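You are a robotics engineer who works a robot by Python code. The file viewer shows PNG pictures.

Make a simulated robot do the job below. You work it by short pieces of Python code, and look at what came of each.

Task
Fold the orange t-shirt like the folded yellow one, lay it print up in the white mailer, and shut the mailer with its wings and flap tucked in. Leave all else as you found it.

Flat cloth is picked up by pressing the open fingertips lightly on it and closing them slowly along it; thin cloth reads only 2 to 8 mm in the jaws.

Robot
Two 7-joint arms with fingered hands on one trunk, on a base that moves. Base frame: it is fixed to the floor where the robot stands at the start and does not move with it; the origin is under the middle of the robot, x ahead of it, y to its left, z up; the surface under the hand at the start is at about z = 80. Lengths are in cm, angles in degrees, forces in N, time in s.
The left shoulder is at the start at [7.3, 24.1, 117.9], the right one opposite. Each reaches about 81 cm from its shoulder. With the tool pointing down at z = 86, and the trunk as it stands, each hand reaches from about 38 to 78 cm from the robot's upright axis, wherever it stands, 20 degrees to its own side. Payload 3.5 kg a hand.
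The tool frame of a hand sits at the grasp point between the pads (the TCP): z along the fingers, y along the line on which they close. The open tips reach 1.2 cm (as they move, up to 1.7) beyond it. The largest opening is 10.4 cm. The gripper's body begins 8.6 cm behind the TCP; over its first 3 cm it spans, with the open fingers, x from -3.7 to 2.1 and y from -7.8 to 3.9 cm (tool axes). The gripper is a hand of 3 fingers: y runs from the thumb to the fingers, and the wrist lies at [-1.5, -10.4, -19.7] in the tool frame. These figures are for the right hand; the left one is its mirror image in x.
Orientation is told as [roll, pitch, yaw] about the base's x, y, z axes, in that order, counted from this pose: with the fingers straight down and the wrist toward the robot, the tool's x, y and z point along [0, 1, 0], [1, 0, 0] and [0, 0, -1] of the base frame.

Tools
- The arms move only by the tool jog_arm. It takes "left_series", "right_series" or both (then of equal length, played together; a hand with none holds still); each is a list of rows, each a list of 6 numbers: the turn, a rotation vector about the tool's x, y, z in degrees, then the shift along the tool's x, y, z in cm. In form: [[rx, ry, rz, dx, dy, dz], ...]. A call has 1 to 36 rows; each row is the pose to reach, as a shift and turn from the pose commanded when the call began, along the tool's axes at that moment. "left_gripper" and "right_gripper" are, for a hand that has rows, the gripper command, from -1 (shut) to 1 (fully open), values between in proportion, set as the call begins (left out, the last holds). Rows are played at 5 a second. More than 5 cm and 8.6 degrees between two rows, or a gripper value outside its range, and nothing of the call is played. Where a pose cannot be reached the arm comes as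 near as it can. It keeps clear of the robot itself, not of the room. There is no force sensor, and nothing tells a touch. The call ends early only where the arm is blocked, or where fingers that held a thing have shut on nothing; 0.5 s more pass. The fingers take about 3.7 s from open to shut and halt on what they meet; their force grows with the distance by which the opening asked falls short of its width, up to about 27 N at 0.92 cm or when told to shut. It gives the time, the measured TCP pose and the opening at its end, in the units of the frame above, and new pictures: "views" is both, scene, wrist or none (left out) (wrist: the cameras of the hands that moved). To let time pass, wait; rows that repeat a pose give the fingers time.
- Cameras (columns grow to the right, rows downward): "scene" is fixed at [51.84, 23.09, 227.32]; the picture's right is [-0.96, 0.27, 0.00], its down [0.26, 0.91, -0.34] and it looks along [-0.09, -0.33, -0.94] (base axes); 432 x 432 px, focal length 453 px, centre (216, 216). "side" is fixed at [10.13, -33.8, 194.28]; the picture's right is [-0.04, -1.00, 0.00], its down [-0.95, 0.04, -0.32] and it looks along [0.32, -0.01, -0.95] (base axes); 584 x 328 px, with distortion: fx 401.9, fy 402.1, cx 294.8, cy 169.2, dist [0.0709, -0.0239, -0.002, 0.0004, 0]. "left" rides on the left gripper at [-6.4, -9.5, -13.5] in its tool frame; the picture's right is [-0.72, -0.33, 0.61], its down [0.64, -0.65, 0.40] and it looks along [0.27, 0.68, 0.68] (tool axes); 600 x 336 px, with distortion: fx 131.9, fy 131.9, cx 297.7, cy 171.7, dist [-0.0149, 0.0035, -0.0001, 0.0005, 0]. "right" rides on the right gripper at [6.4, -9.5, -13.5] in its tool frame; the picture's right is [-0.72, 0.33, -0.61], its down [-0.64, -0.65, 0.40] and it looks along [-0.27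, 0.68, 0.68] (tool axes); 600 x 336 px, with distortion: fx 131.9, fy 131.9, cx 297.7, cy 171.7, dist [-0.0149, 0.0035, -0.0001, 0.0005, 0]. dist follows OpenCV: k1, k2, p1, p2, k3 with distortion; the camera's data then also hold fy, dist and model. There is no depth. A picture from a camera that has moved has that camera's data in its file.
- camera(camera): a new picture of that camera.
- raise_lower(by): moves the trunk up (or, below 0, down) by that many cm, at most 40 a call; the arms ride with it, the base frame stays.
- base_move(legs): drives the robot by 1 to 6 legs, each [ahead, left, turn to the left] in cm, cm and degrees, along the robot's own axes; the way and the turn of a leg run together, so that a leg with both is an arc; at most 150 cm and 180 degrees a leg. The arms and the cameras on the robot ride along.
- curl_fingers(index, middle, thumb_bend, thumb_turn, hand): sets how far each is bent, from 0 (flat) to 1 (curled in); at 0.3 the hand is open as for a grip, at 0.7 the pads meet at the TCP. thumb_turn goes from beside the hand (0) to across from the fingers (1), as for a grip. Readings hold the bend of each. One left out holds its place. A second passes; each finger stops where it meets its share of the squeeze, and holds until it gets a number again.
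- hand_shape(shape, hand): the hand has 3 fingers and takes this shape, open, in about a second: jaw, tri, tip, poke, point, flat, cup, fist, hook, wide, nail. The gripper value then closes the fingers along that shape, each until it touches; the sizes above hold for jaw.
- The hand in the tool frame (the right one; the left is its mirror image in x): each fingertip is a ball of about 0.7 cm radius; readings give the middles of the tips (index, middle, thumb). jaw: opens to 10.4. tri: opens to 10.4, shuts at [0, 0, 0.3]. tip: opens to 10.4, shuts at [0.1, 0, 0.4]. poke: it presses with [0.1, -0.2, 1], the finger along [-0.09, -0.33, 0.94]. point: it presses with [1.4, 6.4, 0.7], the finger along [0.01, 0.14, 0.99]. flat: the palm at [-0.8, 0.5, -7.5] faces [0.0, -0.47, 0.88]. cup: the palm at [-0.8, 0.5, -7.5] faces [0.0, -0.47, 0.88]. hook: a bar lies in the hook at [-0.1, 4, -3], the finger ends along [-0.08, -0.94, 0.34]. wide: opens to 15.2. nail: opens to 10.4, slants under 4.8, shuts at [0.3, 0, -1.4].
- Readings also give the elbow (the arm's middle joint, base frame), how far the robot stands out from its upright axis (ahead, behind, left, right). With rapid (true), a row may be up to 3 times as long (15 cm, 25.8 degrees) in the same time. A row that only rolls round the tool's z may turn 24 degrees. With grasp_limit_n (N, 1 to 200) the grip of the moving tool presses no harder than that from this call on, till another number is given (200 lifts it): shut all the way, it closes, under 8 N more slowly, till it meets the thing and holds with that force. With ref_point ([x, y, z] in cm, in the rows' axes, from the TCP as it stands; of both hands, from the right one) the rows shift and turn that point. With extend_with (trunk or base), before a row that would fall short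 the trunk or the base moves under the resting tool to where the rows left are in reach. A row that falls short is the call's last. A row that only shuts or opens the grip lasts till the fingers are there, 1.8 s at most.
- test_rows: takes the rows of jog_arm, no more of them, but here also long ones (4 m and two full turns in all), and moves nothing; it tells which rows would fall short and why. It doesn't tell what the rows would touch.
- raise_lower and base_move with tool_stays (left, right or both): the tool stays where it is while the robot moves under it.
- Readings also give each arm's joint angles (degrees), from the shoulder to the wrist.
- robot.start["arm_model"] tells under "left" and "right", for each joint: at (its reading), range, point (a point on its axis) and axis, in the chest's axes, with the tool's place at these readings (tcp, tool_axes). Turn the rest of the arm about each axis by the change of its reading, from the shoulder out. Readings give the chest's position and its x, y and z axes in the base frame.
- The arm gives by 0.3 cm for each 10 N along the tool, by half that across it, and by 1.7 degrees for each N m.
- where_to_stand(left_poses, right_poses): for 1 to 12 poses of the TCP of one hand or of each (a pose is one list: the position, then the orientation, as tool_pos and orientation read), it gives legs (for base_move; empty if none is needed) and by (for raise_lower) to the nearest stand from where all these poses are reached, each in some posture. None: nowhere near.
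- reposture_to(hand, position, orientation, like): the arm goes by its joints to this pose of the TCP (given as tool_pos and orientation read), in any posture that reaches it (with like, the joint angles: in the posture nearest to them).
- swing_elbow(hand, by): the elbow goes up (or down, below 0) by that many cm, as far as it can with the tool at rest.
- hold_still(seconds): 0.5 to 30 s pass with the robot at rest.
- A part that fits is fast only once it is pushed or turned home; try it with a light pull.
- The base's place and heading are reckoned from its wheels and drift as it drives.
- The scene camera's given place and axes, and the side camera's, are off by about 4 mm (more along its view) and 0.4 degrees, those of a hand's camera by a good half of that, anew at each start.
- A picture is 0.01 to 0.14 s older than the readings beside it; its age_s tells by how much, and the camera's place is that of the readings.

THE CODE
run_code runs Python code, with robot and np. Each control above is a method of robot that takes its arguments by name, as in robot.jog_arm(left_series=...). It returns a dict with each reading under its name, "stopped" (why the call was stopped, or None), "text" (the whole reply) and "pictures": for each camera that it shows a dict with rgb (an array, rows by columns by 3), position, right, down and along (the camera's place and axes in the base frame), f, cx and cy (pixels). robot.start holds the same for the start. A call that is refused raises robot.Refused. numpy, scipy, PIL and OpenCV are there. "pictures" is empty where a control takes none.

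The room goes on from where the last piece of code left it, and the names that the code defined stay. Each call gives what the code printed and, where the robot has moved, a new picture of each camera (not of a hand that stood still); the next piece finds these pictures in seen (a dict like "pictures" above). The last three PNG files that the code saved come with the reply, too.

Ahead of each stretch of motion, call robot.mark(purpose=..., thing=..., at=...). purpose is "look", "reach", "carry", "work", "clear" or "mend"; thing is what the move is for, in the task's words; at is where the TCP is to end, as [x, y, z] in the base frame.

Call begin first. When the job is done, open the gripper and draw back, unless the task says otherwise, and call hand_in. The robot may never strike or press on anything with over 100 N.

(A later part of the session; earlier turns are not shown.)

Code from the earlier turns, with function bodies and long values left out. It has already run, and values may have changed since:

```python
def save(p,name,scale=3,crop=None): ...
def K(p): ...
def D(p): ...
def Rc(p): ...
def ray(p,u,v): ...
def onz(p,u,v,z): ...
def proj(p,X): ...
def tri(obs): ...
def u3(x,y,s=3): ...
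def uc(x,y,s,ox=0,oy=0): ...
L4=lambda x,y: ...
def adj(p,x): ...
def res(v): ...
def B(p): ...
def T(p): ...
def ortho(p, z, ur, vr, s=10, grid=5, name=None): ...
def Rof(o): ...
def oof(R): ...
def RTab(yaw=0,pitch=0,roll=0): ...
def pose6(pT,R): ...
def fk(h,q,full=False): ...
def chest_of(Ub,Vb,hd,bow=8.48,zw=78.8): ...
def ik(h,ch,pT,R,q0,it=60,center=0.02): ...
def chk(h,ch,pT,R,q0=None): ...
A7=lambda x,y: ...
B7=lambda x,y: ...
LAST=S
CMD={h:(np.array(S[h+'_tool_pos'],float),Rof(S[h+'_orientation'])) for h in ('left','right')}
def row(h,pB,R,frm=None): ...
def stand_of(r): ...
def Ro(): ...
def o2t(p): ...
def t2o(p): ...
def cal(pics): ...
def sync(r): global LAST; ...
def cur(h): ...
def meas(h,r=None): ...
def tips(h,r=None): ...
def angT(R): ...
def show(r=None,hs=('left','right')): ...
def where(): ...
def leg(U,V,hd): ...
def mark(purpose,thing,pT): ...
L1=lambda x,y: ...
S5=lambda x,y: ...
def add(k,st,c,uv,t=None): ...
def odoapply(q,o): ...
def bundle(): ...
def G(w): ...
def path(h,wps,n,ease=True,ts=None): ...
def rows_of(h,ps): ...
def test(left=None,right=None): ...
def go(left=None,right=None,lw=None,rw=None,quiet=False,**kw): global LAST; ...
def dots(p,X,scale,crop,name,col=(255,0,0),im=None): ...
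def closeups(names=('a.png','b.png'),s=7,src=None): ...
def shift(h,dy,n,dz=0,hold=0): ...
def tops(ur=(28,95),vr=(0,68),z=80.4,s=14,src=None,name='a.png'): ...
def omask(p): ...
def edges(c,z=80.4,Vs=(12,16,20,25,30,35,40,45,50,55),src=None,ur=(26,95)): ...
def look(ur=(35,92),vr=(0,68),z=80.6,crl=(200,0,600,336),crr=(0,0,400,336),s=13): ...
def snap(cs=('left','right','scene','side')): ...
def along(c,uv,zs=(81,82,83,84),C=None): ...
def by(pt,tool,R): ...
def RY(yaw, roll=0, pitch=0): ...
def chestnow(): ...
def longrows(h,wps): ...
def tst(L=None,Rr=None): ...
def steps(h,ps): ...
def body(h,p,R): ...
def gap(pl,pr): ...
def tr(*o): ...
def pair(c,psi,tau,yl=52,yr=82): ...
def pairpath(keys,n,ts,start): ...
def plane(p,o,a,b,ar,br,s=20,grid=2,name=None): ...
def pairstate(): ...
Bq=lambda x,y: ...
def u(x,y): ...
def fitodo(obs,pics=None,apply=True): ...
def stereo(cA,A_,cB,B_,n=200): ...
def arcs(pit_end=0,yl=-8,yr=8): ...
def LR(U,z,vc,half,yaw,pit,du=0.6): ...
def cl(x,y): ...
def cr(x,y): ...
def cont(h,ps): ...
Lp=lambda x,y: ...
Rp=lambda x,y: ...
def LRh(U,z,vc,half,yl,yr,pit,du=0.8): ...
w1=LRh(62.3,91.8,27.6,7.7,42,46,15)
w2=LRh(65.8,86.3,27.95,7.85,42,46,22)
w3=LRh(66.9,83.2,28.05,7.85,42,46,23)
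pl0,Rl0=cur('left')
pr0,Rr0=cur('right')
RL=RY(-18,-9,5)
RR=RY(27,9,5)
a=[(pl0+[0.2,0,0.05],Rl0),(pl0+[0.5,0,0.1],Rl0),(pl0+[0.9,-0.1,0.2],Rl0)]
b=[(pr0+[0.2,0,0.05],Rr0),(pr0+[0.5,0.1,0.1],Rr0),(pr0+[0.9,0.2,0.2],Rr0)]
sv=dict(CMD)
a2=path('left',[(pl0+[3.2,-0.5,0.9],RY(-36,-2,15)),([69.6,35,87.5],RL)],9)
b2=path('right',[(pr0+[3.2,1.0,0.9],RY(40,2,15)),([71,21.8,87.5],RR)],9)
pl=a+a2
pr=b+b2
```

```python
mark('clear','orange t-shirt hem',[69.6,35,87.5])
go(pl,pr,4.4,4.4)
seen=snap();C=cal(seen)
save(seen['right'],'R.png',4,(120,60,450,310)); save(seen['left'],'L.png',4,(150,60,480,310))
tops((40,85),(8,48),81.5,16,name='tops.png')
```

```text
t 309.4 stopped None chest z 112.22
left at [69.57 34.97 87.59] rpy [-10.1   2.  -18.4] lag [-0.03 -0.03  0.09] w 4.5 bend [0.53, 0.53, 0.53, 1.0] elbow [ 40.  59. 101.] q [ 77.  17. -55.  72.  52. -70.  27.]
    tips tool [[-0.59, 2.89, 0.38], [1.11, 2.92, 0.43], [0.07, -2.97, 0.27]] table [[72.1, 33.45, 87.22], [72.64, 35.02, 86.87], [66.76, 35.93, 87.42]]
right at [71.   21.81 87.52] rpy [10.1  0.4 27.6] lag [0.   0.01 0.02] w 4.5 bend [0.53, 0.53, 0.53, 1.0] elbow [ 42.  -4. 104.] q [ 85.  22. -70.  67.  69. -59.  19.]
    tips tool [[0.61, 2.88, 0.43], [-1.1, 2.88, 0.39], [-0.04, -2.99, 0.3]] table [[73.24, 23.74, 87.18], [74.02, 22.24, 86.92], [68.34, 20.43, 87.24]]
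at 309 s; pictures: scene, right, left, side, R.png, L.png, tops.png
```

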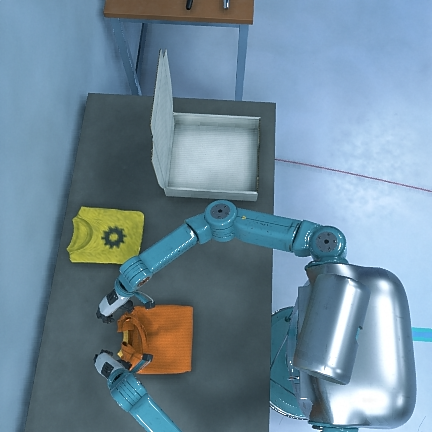

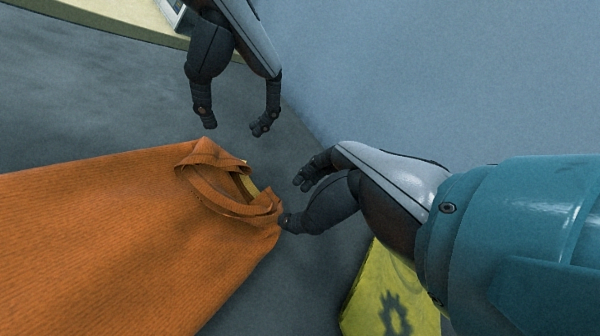

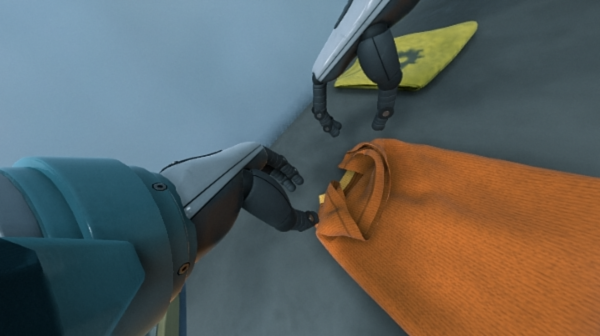

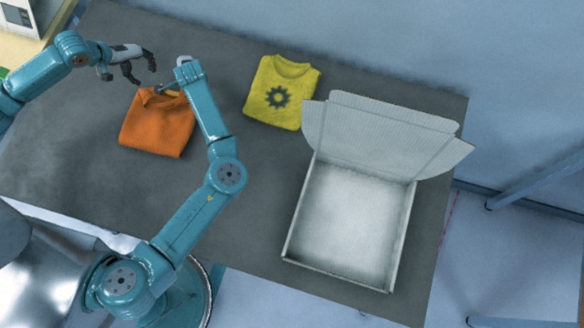

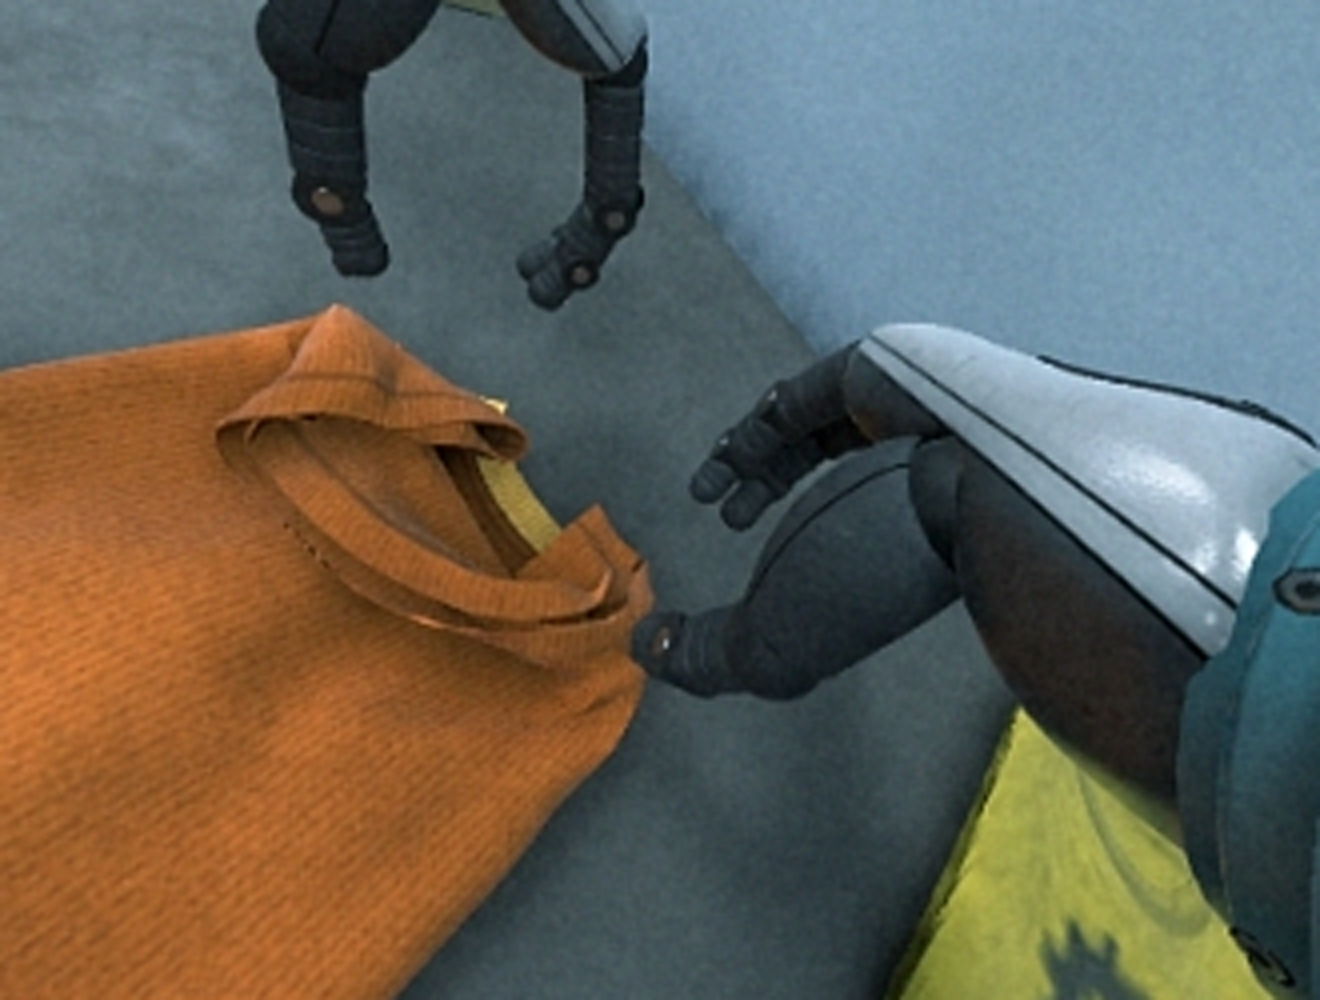

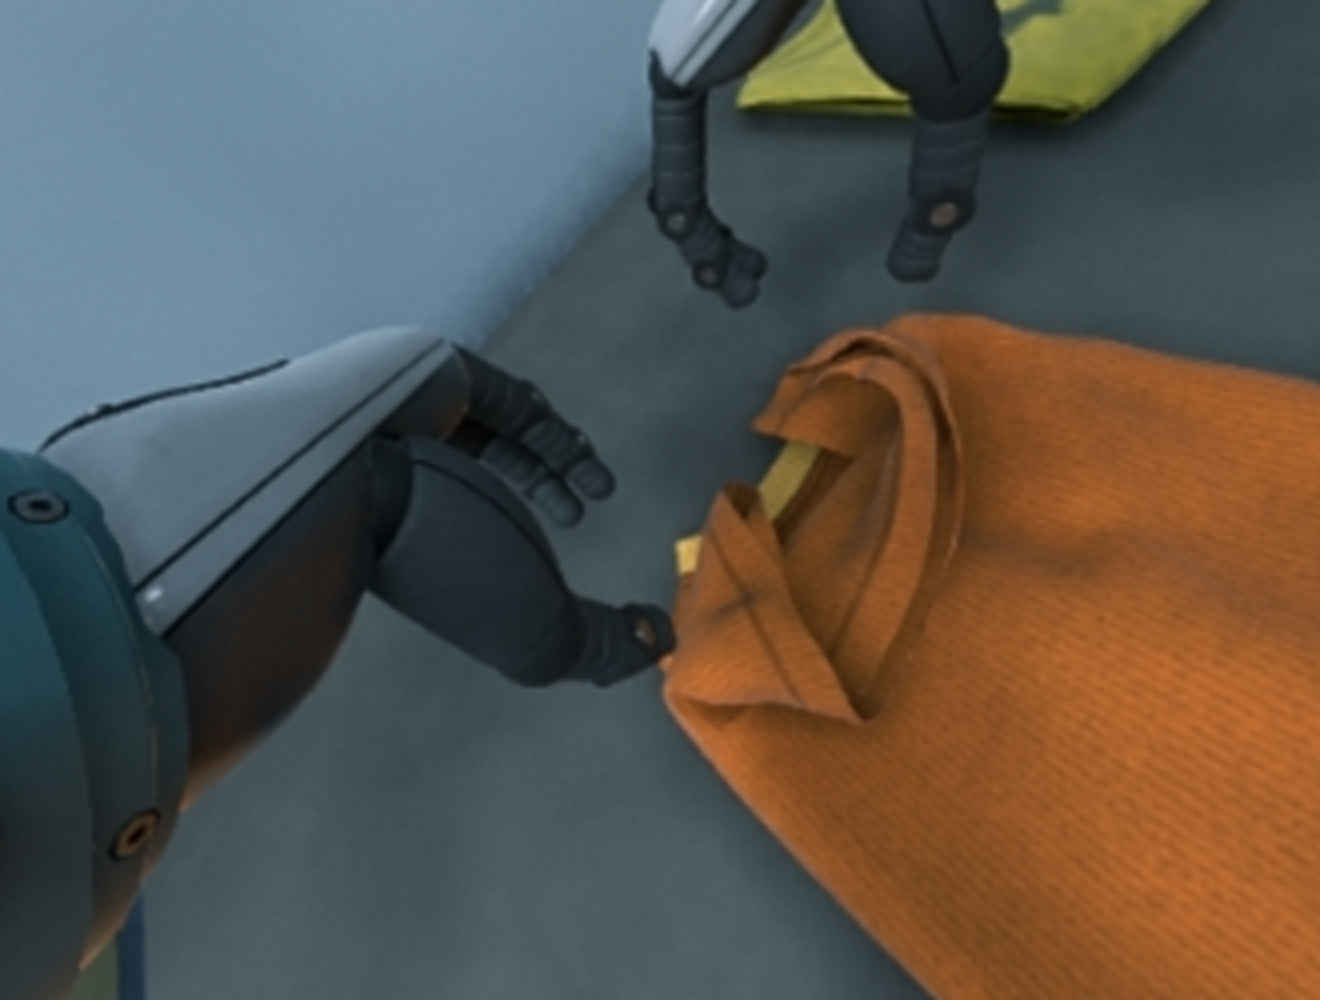

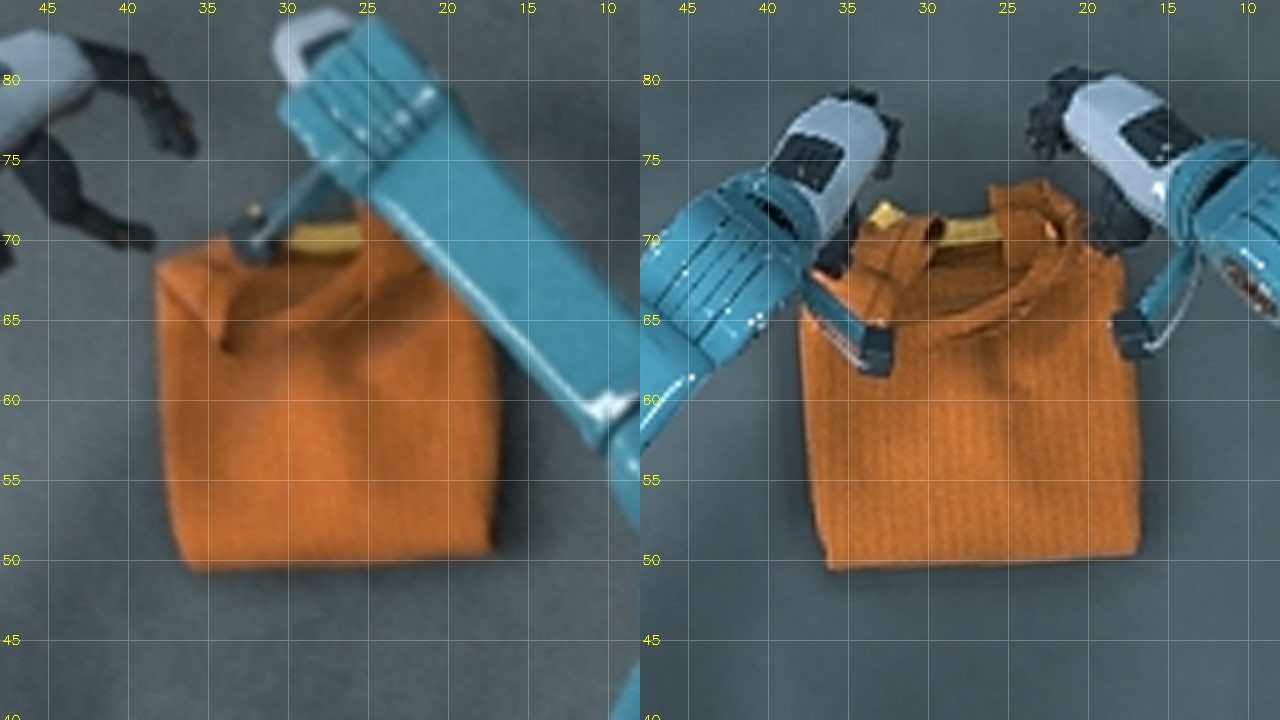

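```python
Lp=lambda x,y:('left',uc(x,y,4,150,60));Rp=lambda x,y:('right',uc(x,y,4,120,60))
for n,l,r in[('Lcorner curled',(868,722),(217,432)),('L seam',(738,484),(527,440)),('R seam',(752,425),(598,505)),('L side',(664,690),(337,305)),('collar L',(677,542),(503,400))]:
    print(n,tr(Lp(*l),Rp(*r)))
# lip edge: epipolar match of polyline
Ledge=[(868,722),(900,650),(935,580),(960,500),(957,430),(935,370),(900,340),(865,333),(820,350),(785,375)]
Redge=np.array([(217,435),(250,490),(290,535),(330,575),(400,615),(480,632),(560,628),(620,612),(643,580),(630,545)],float)
tt=np.linspace(0,len(Redge)-1,200);RE=np.stack([np.interp(tt,np.arange(len(Redge)),Redge[:,k]) for k in (0,1)],1)
for l in Ledge:
    res=[tr(Lp(*l),Rp(*r)) for r in RE];e=np.array([max(x[1]) for x in res]);i=e.argmin();print(l,RE[i].round(),res[i][0].round(1),e[i])
save(seen['right'],'R.png',8,(160,120,300,250)); save(seen['left'],'L.png',8,(290,120,430,260))
```

```text
Lcorner curled (array([61.66, 33.5 , 82.81]), [0.04, 0.04])
L seam (array([70.28, 29.59, 82.87]), [0.14, 0.14])
R seam (array([72.71, 26.33, 80.76]), [0.01, 0.01])
L side (array([66.6 , 37.32, 83.54]), [0.12, 0.12])
collar L (array([71.6 , 32.93, 80.75]), [0.04, 0.04])
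(868, 722) [282. 526.] [62.5 33.3 74.8] 0.0
(900, 650) [329. 574.] [63.1 30.1 75.6] 0.0
(935, 580) [348. 585.] [63.1 27.9 80.1] 0.0
(960, 500) [395. 612.] [63.6 25.7 82.4] 0.01
(957, 430) [464. 628.] [64.8 23.9 83.6] 0.01
(935, 370) [536. 629.] [66.4 22.6 84.5] 0.02
(900, 340) [591. 620.] [68.1 21.9 84.5] 0.0
(865, 333) [625. 604.] [69.7 21.7 83.9] 0.01
(820, 350) [642. 581.] [71.7 22.2 82.3] 0.02
(785, 375) [630. 545.] [72.4 23.8 81.9] 0.05
at 309 s; pictures: R.png, L.png
```

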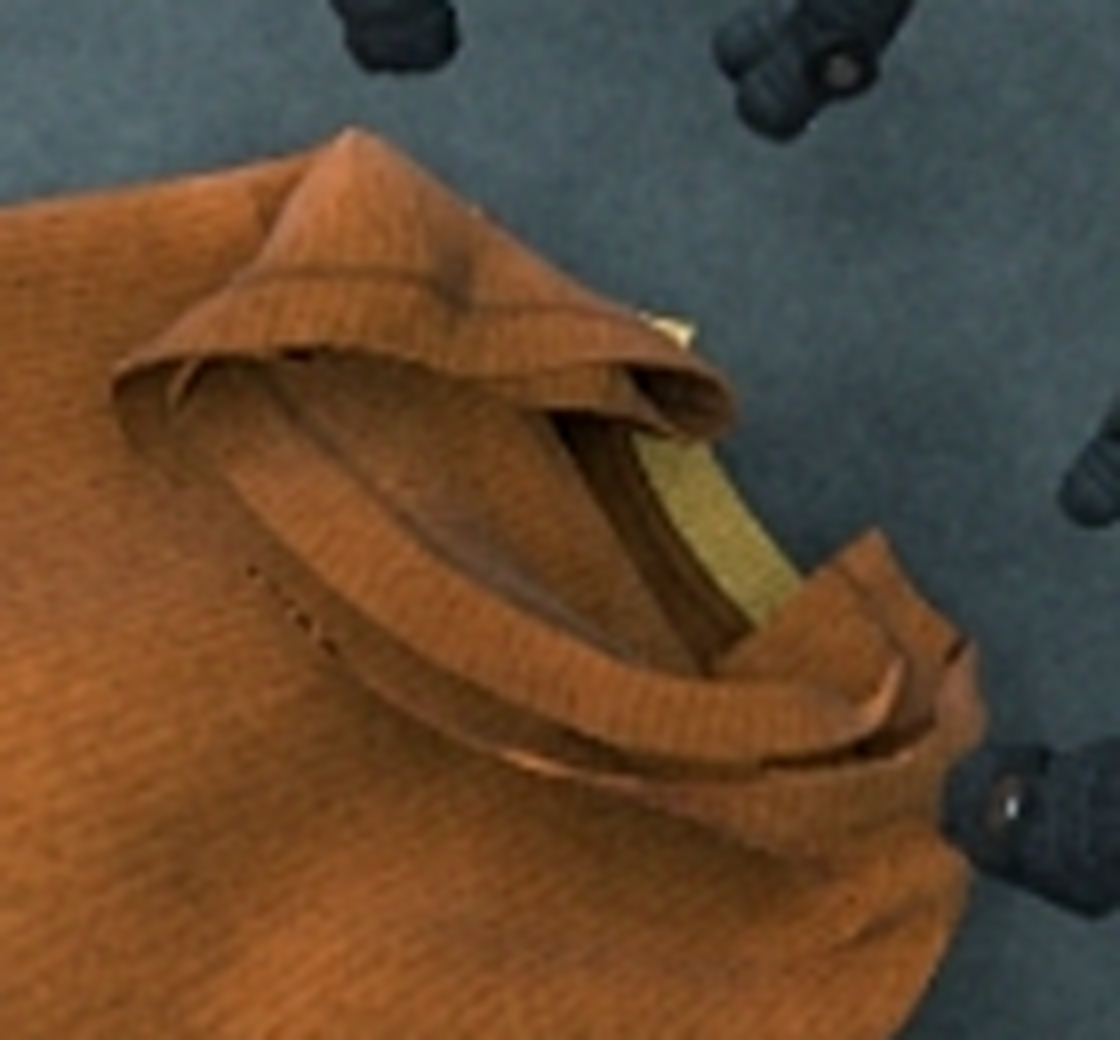

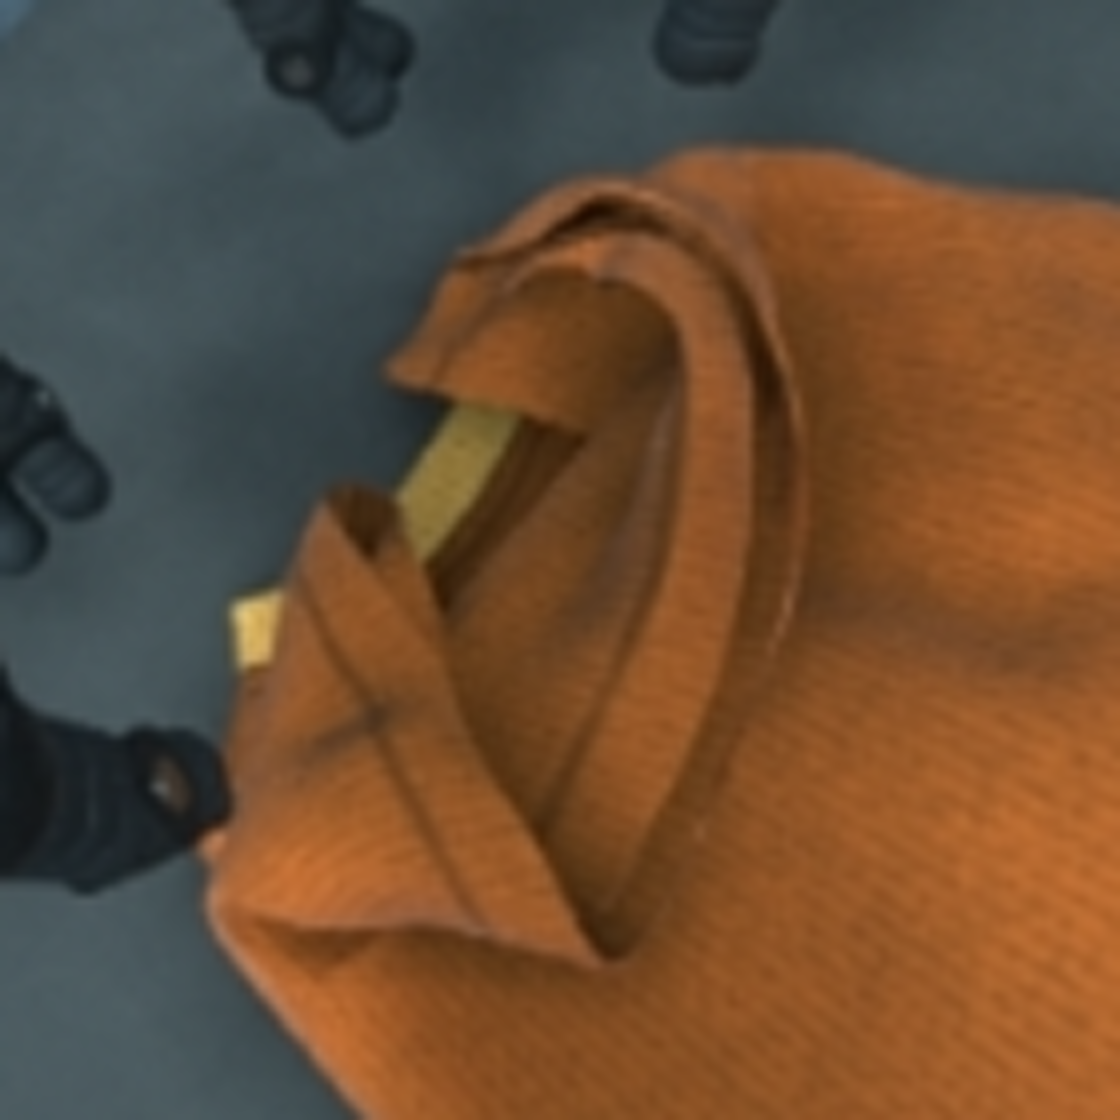

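```python
th=[0,-4.25,0.27]
def RS(h,pit,yaw=12,roll=14): return RY(5-yaw,-roll,pit) if h=='left' else RY(5+yaw,roll,pit)
RL=RS('left',-17);RR=RS('right',-17)
Lw=[by([61,33.6,86.0],th,RS('left',-10)),by([59.0,32.9,83.2],th,RL),by([59.6,32.9,81.9],th,RL),by([63.5,33.3,81.85],th,RL),by([67.2,33.8,81.75],th,RS('left',-12))]
Rw=[by([63.5,21.6,86.4],th,RS('right',-10)),by([61.3,22.2,83.4],th,RR),by([61.9,22.3,82.0],th,RR),by([65.3,22.5,81.9],th,RR),by([68.5,22.7,81.75],th,RS('right',-12))]
ts=np.array([5,8,10,14,18.])
pl=path('left',Lw,20,ease=False,ts=ts);pr=path('right',Rw,20,ease=False,ts=ts)
print(gap(pl,pr),steps('left',pl),steps('right',pr),test(pl,pr))
for (p,R),(q,S) in list(zip(pl,pr))[::2]+[(pl[-1],pr[-1])]:
    print((p+T(R@np.array(th))).round(1),(p+T(R@np.array([0.2,4.2,0.4]))).round(1),'|',(q+T(S@np.array(th))).round(1),(q+T(S@np.array([-0.2,4.2,0.4]))).round(1))
```

```text
['every row is in reach']
[7.2 6.1 5.1 4.2 3.5 2.9 2.2 1.6 1.3 1.3 1.3 1.2 1.3 1.3 1.3 1.4 1.5 1.6 1.8 2. ] (np.float64(1.13), np.float64(4.53)) (np.float64(1.28), np.float64(4.32)) True
[64.6 35.7 87.2] [72.8 33.7 87.1] | [66.5 20.3 87.1] [74.3 23.5 87.3]
[62.9 34.6 86.7] [71.2 33.5 87.4] | [65.2 20.9 86.8] [73.2 23.4 87.8]
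[61.4 33.8 86.2] [69.7 33.2 87.5] | [63.9 21.5 86.5] [71.9 23.5 88.1]
[59.9 33.2 85. ] [68.1 32.9 87. ] | [62.3 21.9 85.4] [70.3 23.7 87.7]
[59.  32.9 83.1] [67.1 32.7 85.6] | [61.3 22.2 83.3] [69.1 23.9 86.1]
[59.6 32.9 81.9] [67.6 32.7 84.4] | [61.9 22.3 82. ] [69.7 24.  84.8]
[61.  33.  81.9] [69.  32.8 84.3] | [63.1 22.4 81.9] [70.9 24.  84.7]
[63.  33.2 81.9] [71.1 33.  84.3] | [64.9 22.5 81.9] [72.7 24.1 84.7]
[64.7 33.4 81.8] [72.8 33.2 84.2] | [66.4 22.6 81.9] [74.2 24.3 84.5]
[66.4 33.7 81.8] [74.6 33.3 83.8] | [67.8 22.7 81.8] [75.7 24.4 84.1]
[67.2 33.8 81.8] [75.5 33.4 83.5] | [68.5 22.7 81.7] [76.5 24.5 83.8]
at 309 s; pictures: scene, side
```

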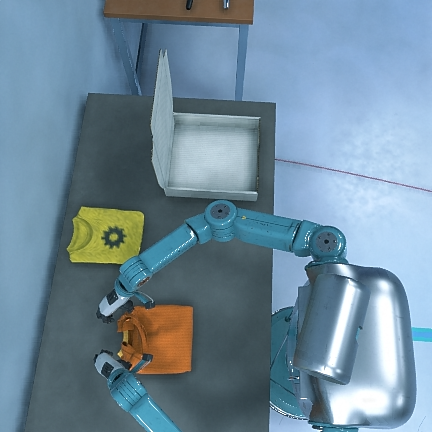

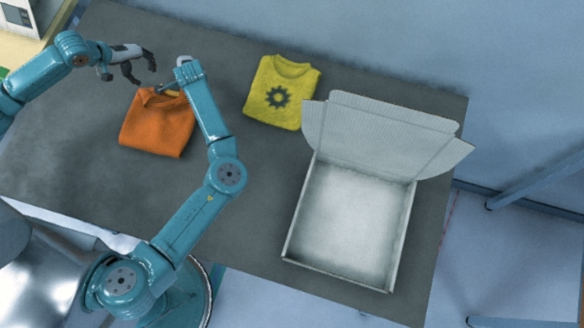

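```python
def RS(h,pit,yaw=13,roll=17): return RY(5-yaw,-roll,pit) if h=='left' else RY(5+yaw,roll,pit)
RL=RS('left',-17);RR=RS('right',-17)
Lw=[by([61,33.6,86.0],th,RS('left',-10)),by([59.0,32.9,83.4],th,RL),by([59.6,32.9,82.15],th,RL),by([63.5,33.3,82.15],th,RL),by([67.4,33.8,82.1],th,RS('left',-12))]
Rw=[by([63.5,21.6,86.4],th,RS('right',-10)),by([61.3,22.2,83.6],th,RR),by([61.9,22.3,82.25],th,RR),by([65.3,22.5,82.2],th,RR),by([68.6,22.7,82.1],th,RS('right',-12))]
pl=path('left',Lw,20,ease=False,ts=ts);pr=path('right',Rw,20,ease=False,ts=ts)
print(gap(pl,pr),steps('left',pl),steps('right',pr))
if test(pl,pr):
    mark('work','orange t-shirt: smooth the hem lip forward',pl[-1][0])
    go(pl,pr,7,7)
    seen=snap();C=cal(seen)
    save(seen['right'],'R.png',4,(120,60,450,310)); save(seen['left'],'L.png',4,(150,60,480,310))
    tops((40,85),(8,48),81.5,16,name='tops.png')
```

```text
[7.7 7.1 6.4 5.7 5.1 4.5 3.8 3.1 2.8 2.7 2.7 2.7 2.7 2.8 2.8 2.8 3.  3.1 3.3 3.6] (np.float64(1.08), np.float64(4.68)) (np.float64(1.22), np.float64(4.49))
['every row is in reach']
t 313.9 stopped None chest z 112.28
left at [71.41 33.53 83.42] rpy [-15.5 -13.7  -4.4] lag [-0.05 -0.04  0.06] w 6.9 bend [0.44, 0.43, 0.44, 0.99] elbow [37. 60. 96.] q [ 66.  20. -59.  81.  27. -54.  54.]
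    tips tool [[-0.59, 4.16, 0.33], [1.11, 4.18, 0.44], [-0.05, -4.31, 0.28]] table [[75.43, 32.56, 84.25], [75.7, 34.15, 83.71], [67.29, 33.72, 82.15]]
right at [72.47 23.67 83.6 ] rpy [ 13.2 -16.3  14.3] lag [-0.03  0.04  0.06] w 6.87 bend [0.43, 0.43, 0.44, 0.99] elbow [ 40.  -6. 100.] q [ 75.  25. -73.  79.  35. -42.  54.]
    tips tool [[0.61, 4.14, 0.39], [-1.0, 4.19, 0.35], [-0.01, -4.29, 0.3]] table [[76.22, 25.33, 84.53], [76.74, 23.84, 84.23], [68.54, 22.74, 82.11]]
at 314 s; pictures: scene, right, left, side, R.png, L.png, tops.png
```

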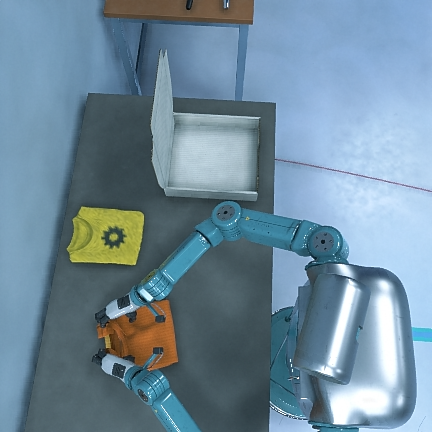

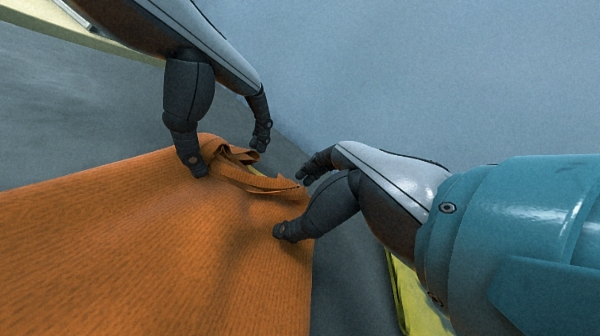

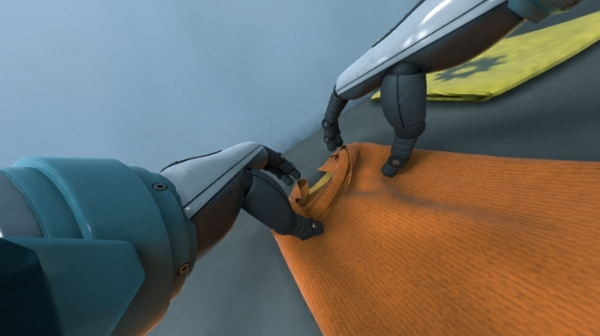

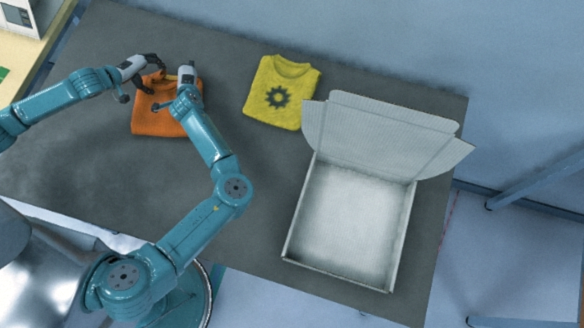

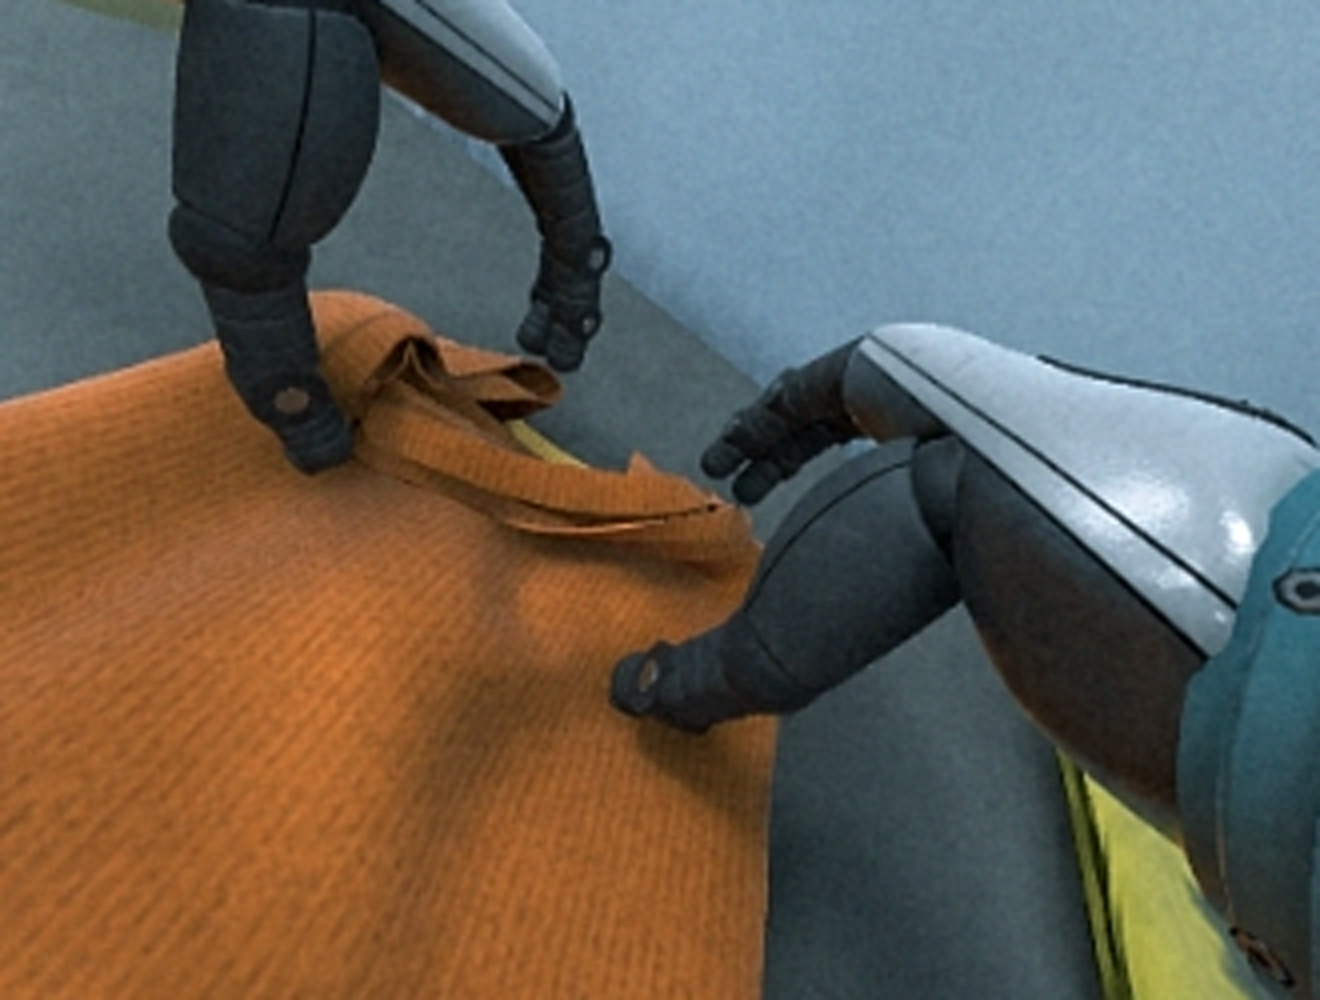

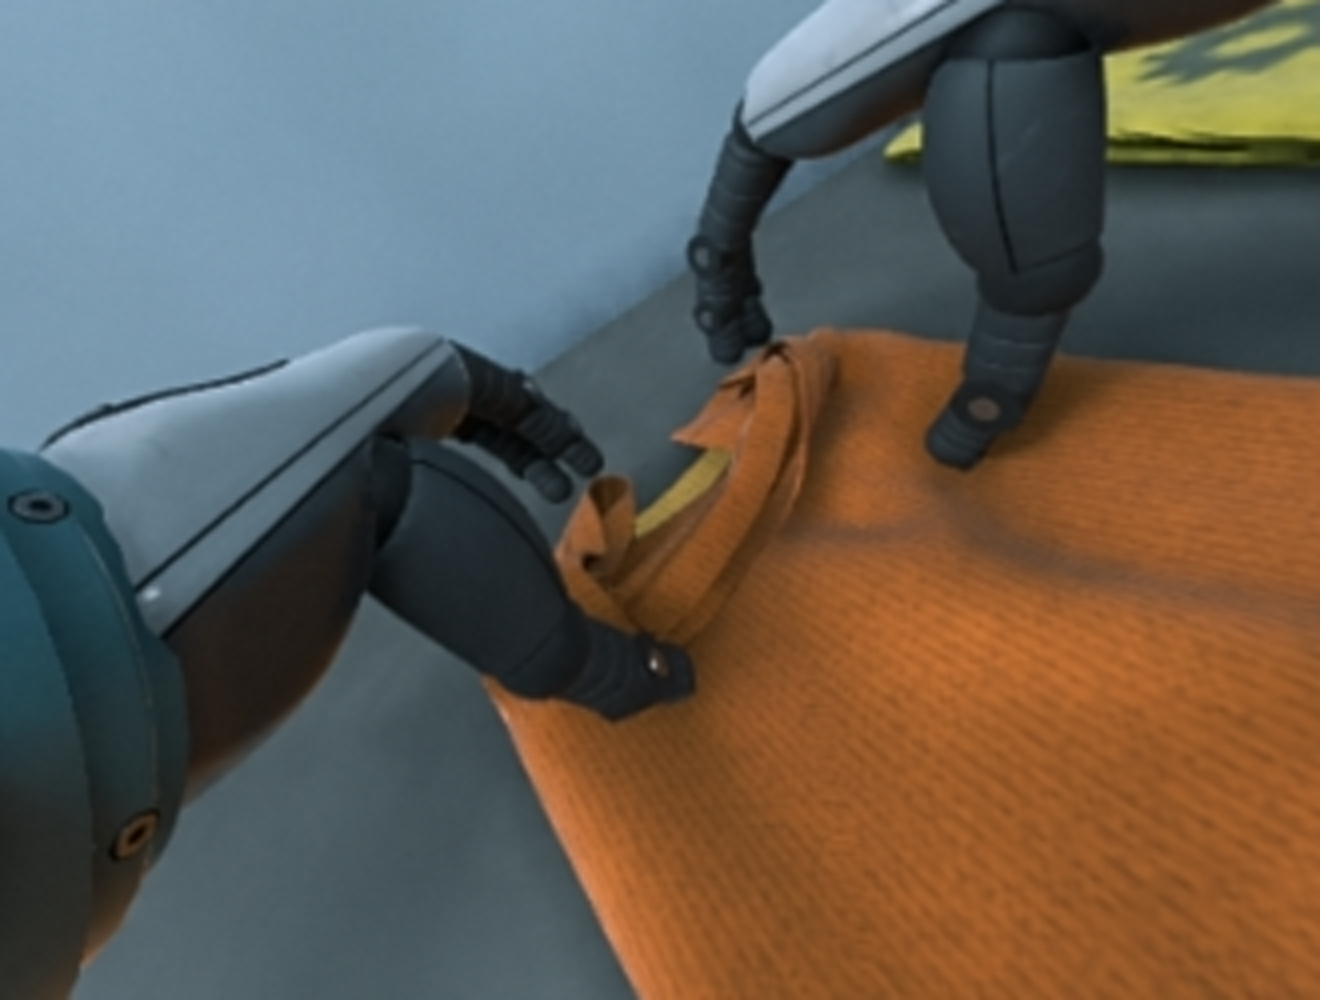

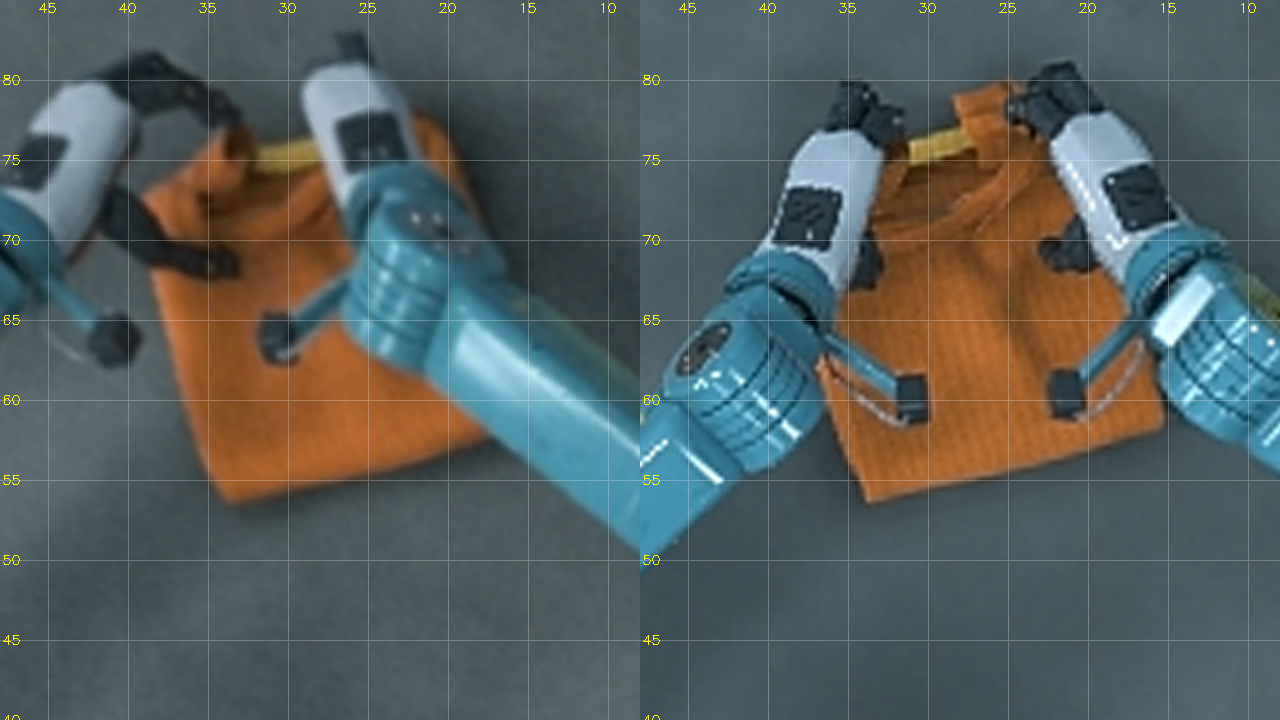

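```python
def RS(h,pit,yaw=13,roll=17,ax=5): return RY(ax-yaw,-roll,pit) if h=='left' else RY(ax+yaw,roll,pit)
Lw=[by([67.1,33.8,81.9],th,RS('left',-12)),by([60.3,33.9,81.9],th,RS('left',-12,ax=2))]
Rw=[by([68.3,22.7,81.95],th,RS('right',-12)),by([59.0,22.9,81.95],th,RS('right',-12,ax=2))]
ts=np.array([1.5,11.])
pl=path('left',Lw,11,ts=ts);pr=path('right',Rw,11,ts=ts)
print(gap(pl,pr),steps('left',pl),steps('right',pr))
if test(pl,pr):
    mark('mend','orange t-shirt: slide the bundle back within reach',pl[-1][0])
    go(pl,pr)
    seen=snap();C=cal(seen)
    save(seen['right'],'R.png',4,(120,60,450,310)); save(seen['left'],'L.png',4,(150,60,480,310))
    tops((40,85),(8,48),81.5,16,name='tops.png')
```

```text
[3.6 3.6 3.6 3.6 3.5 3.5 3.5 3.5 3.5 3.6 3.6] (np.float64(1.01), np.float64(0.5)) (np.float64(1.4), np.float64(0.5))
['every row is in reach']
t 316.5 stopped None chest z 112.28
left at [64.28 33.43 83.34] rpy [-15.  -14.5  -7.1] lag [-0.04 -0.03  0.12] w 6.96 bend [0.44, 0.43, 0.43, 0.99] elbow [34. 64. 94.] q [ 59.  27. -58. 101.  21. -60.  59.]
    tips tool [[-0.59, 4.16, 0.33], [1.11, 4.18, 0.44], [-0.05, -4.31, 0.28]] table [[68.24, 32.28, 84.22], [68.59, 33.86, 83.7], [60.19, 33.82, 82.01]]
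right at [63.01 23.59 83.43] rpy [ 13.9 -15.7  11.5] lag [ 0.05 -0.04  0.09] w 5.88 bend [0.49, 0.48, 0.46, 1.0] elbow [ 36. -10.  97.] q [ 67.  34. -72. 106.  21. -57.  70.]
    tips tool [[0.6, 3.46, 0.42], [-1.21, 3.53, 0.36], [-0.01, -3.78, 0.31]] table [[66.21, 24.94, 84.11], [66.73, 23.23, 83.77], [59.51, 22.94, 82.12]]
at 317 s; pictures: scene, right, left, side, R.png, L.png, tops.png
```

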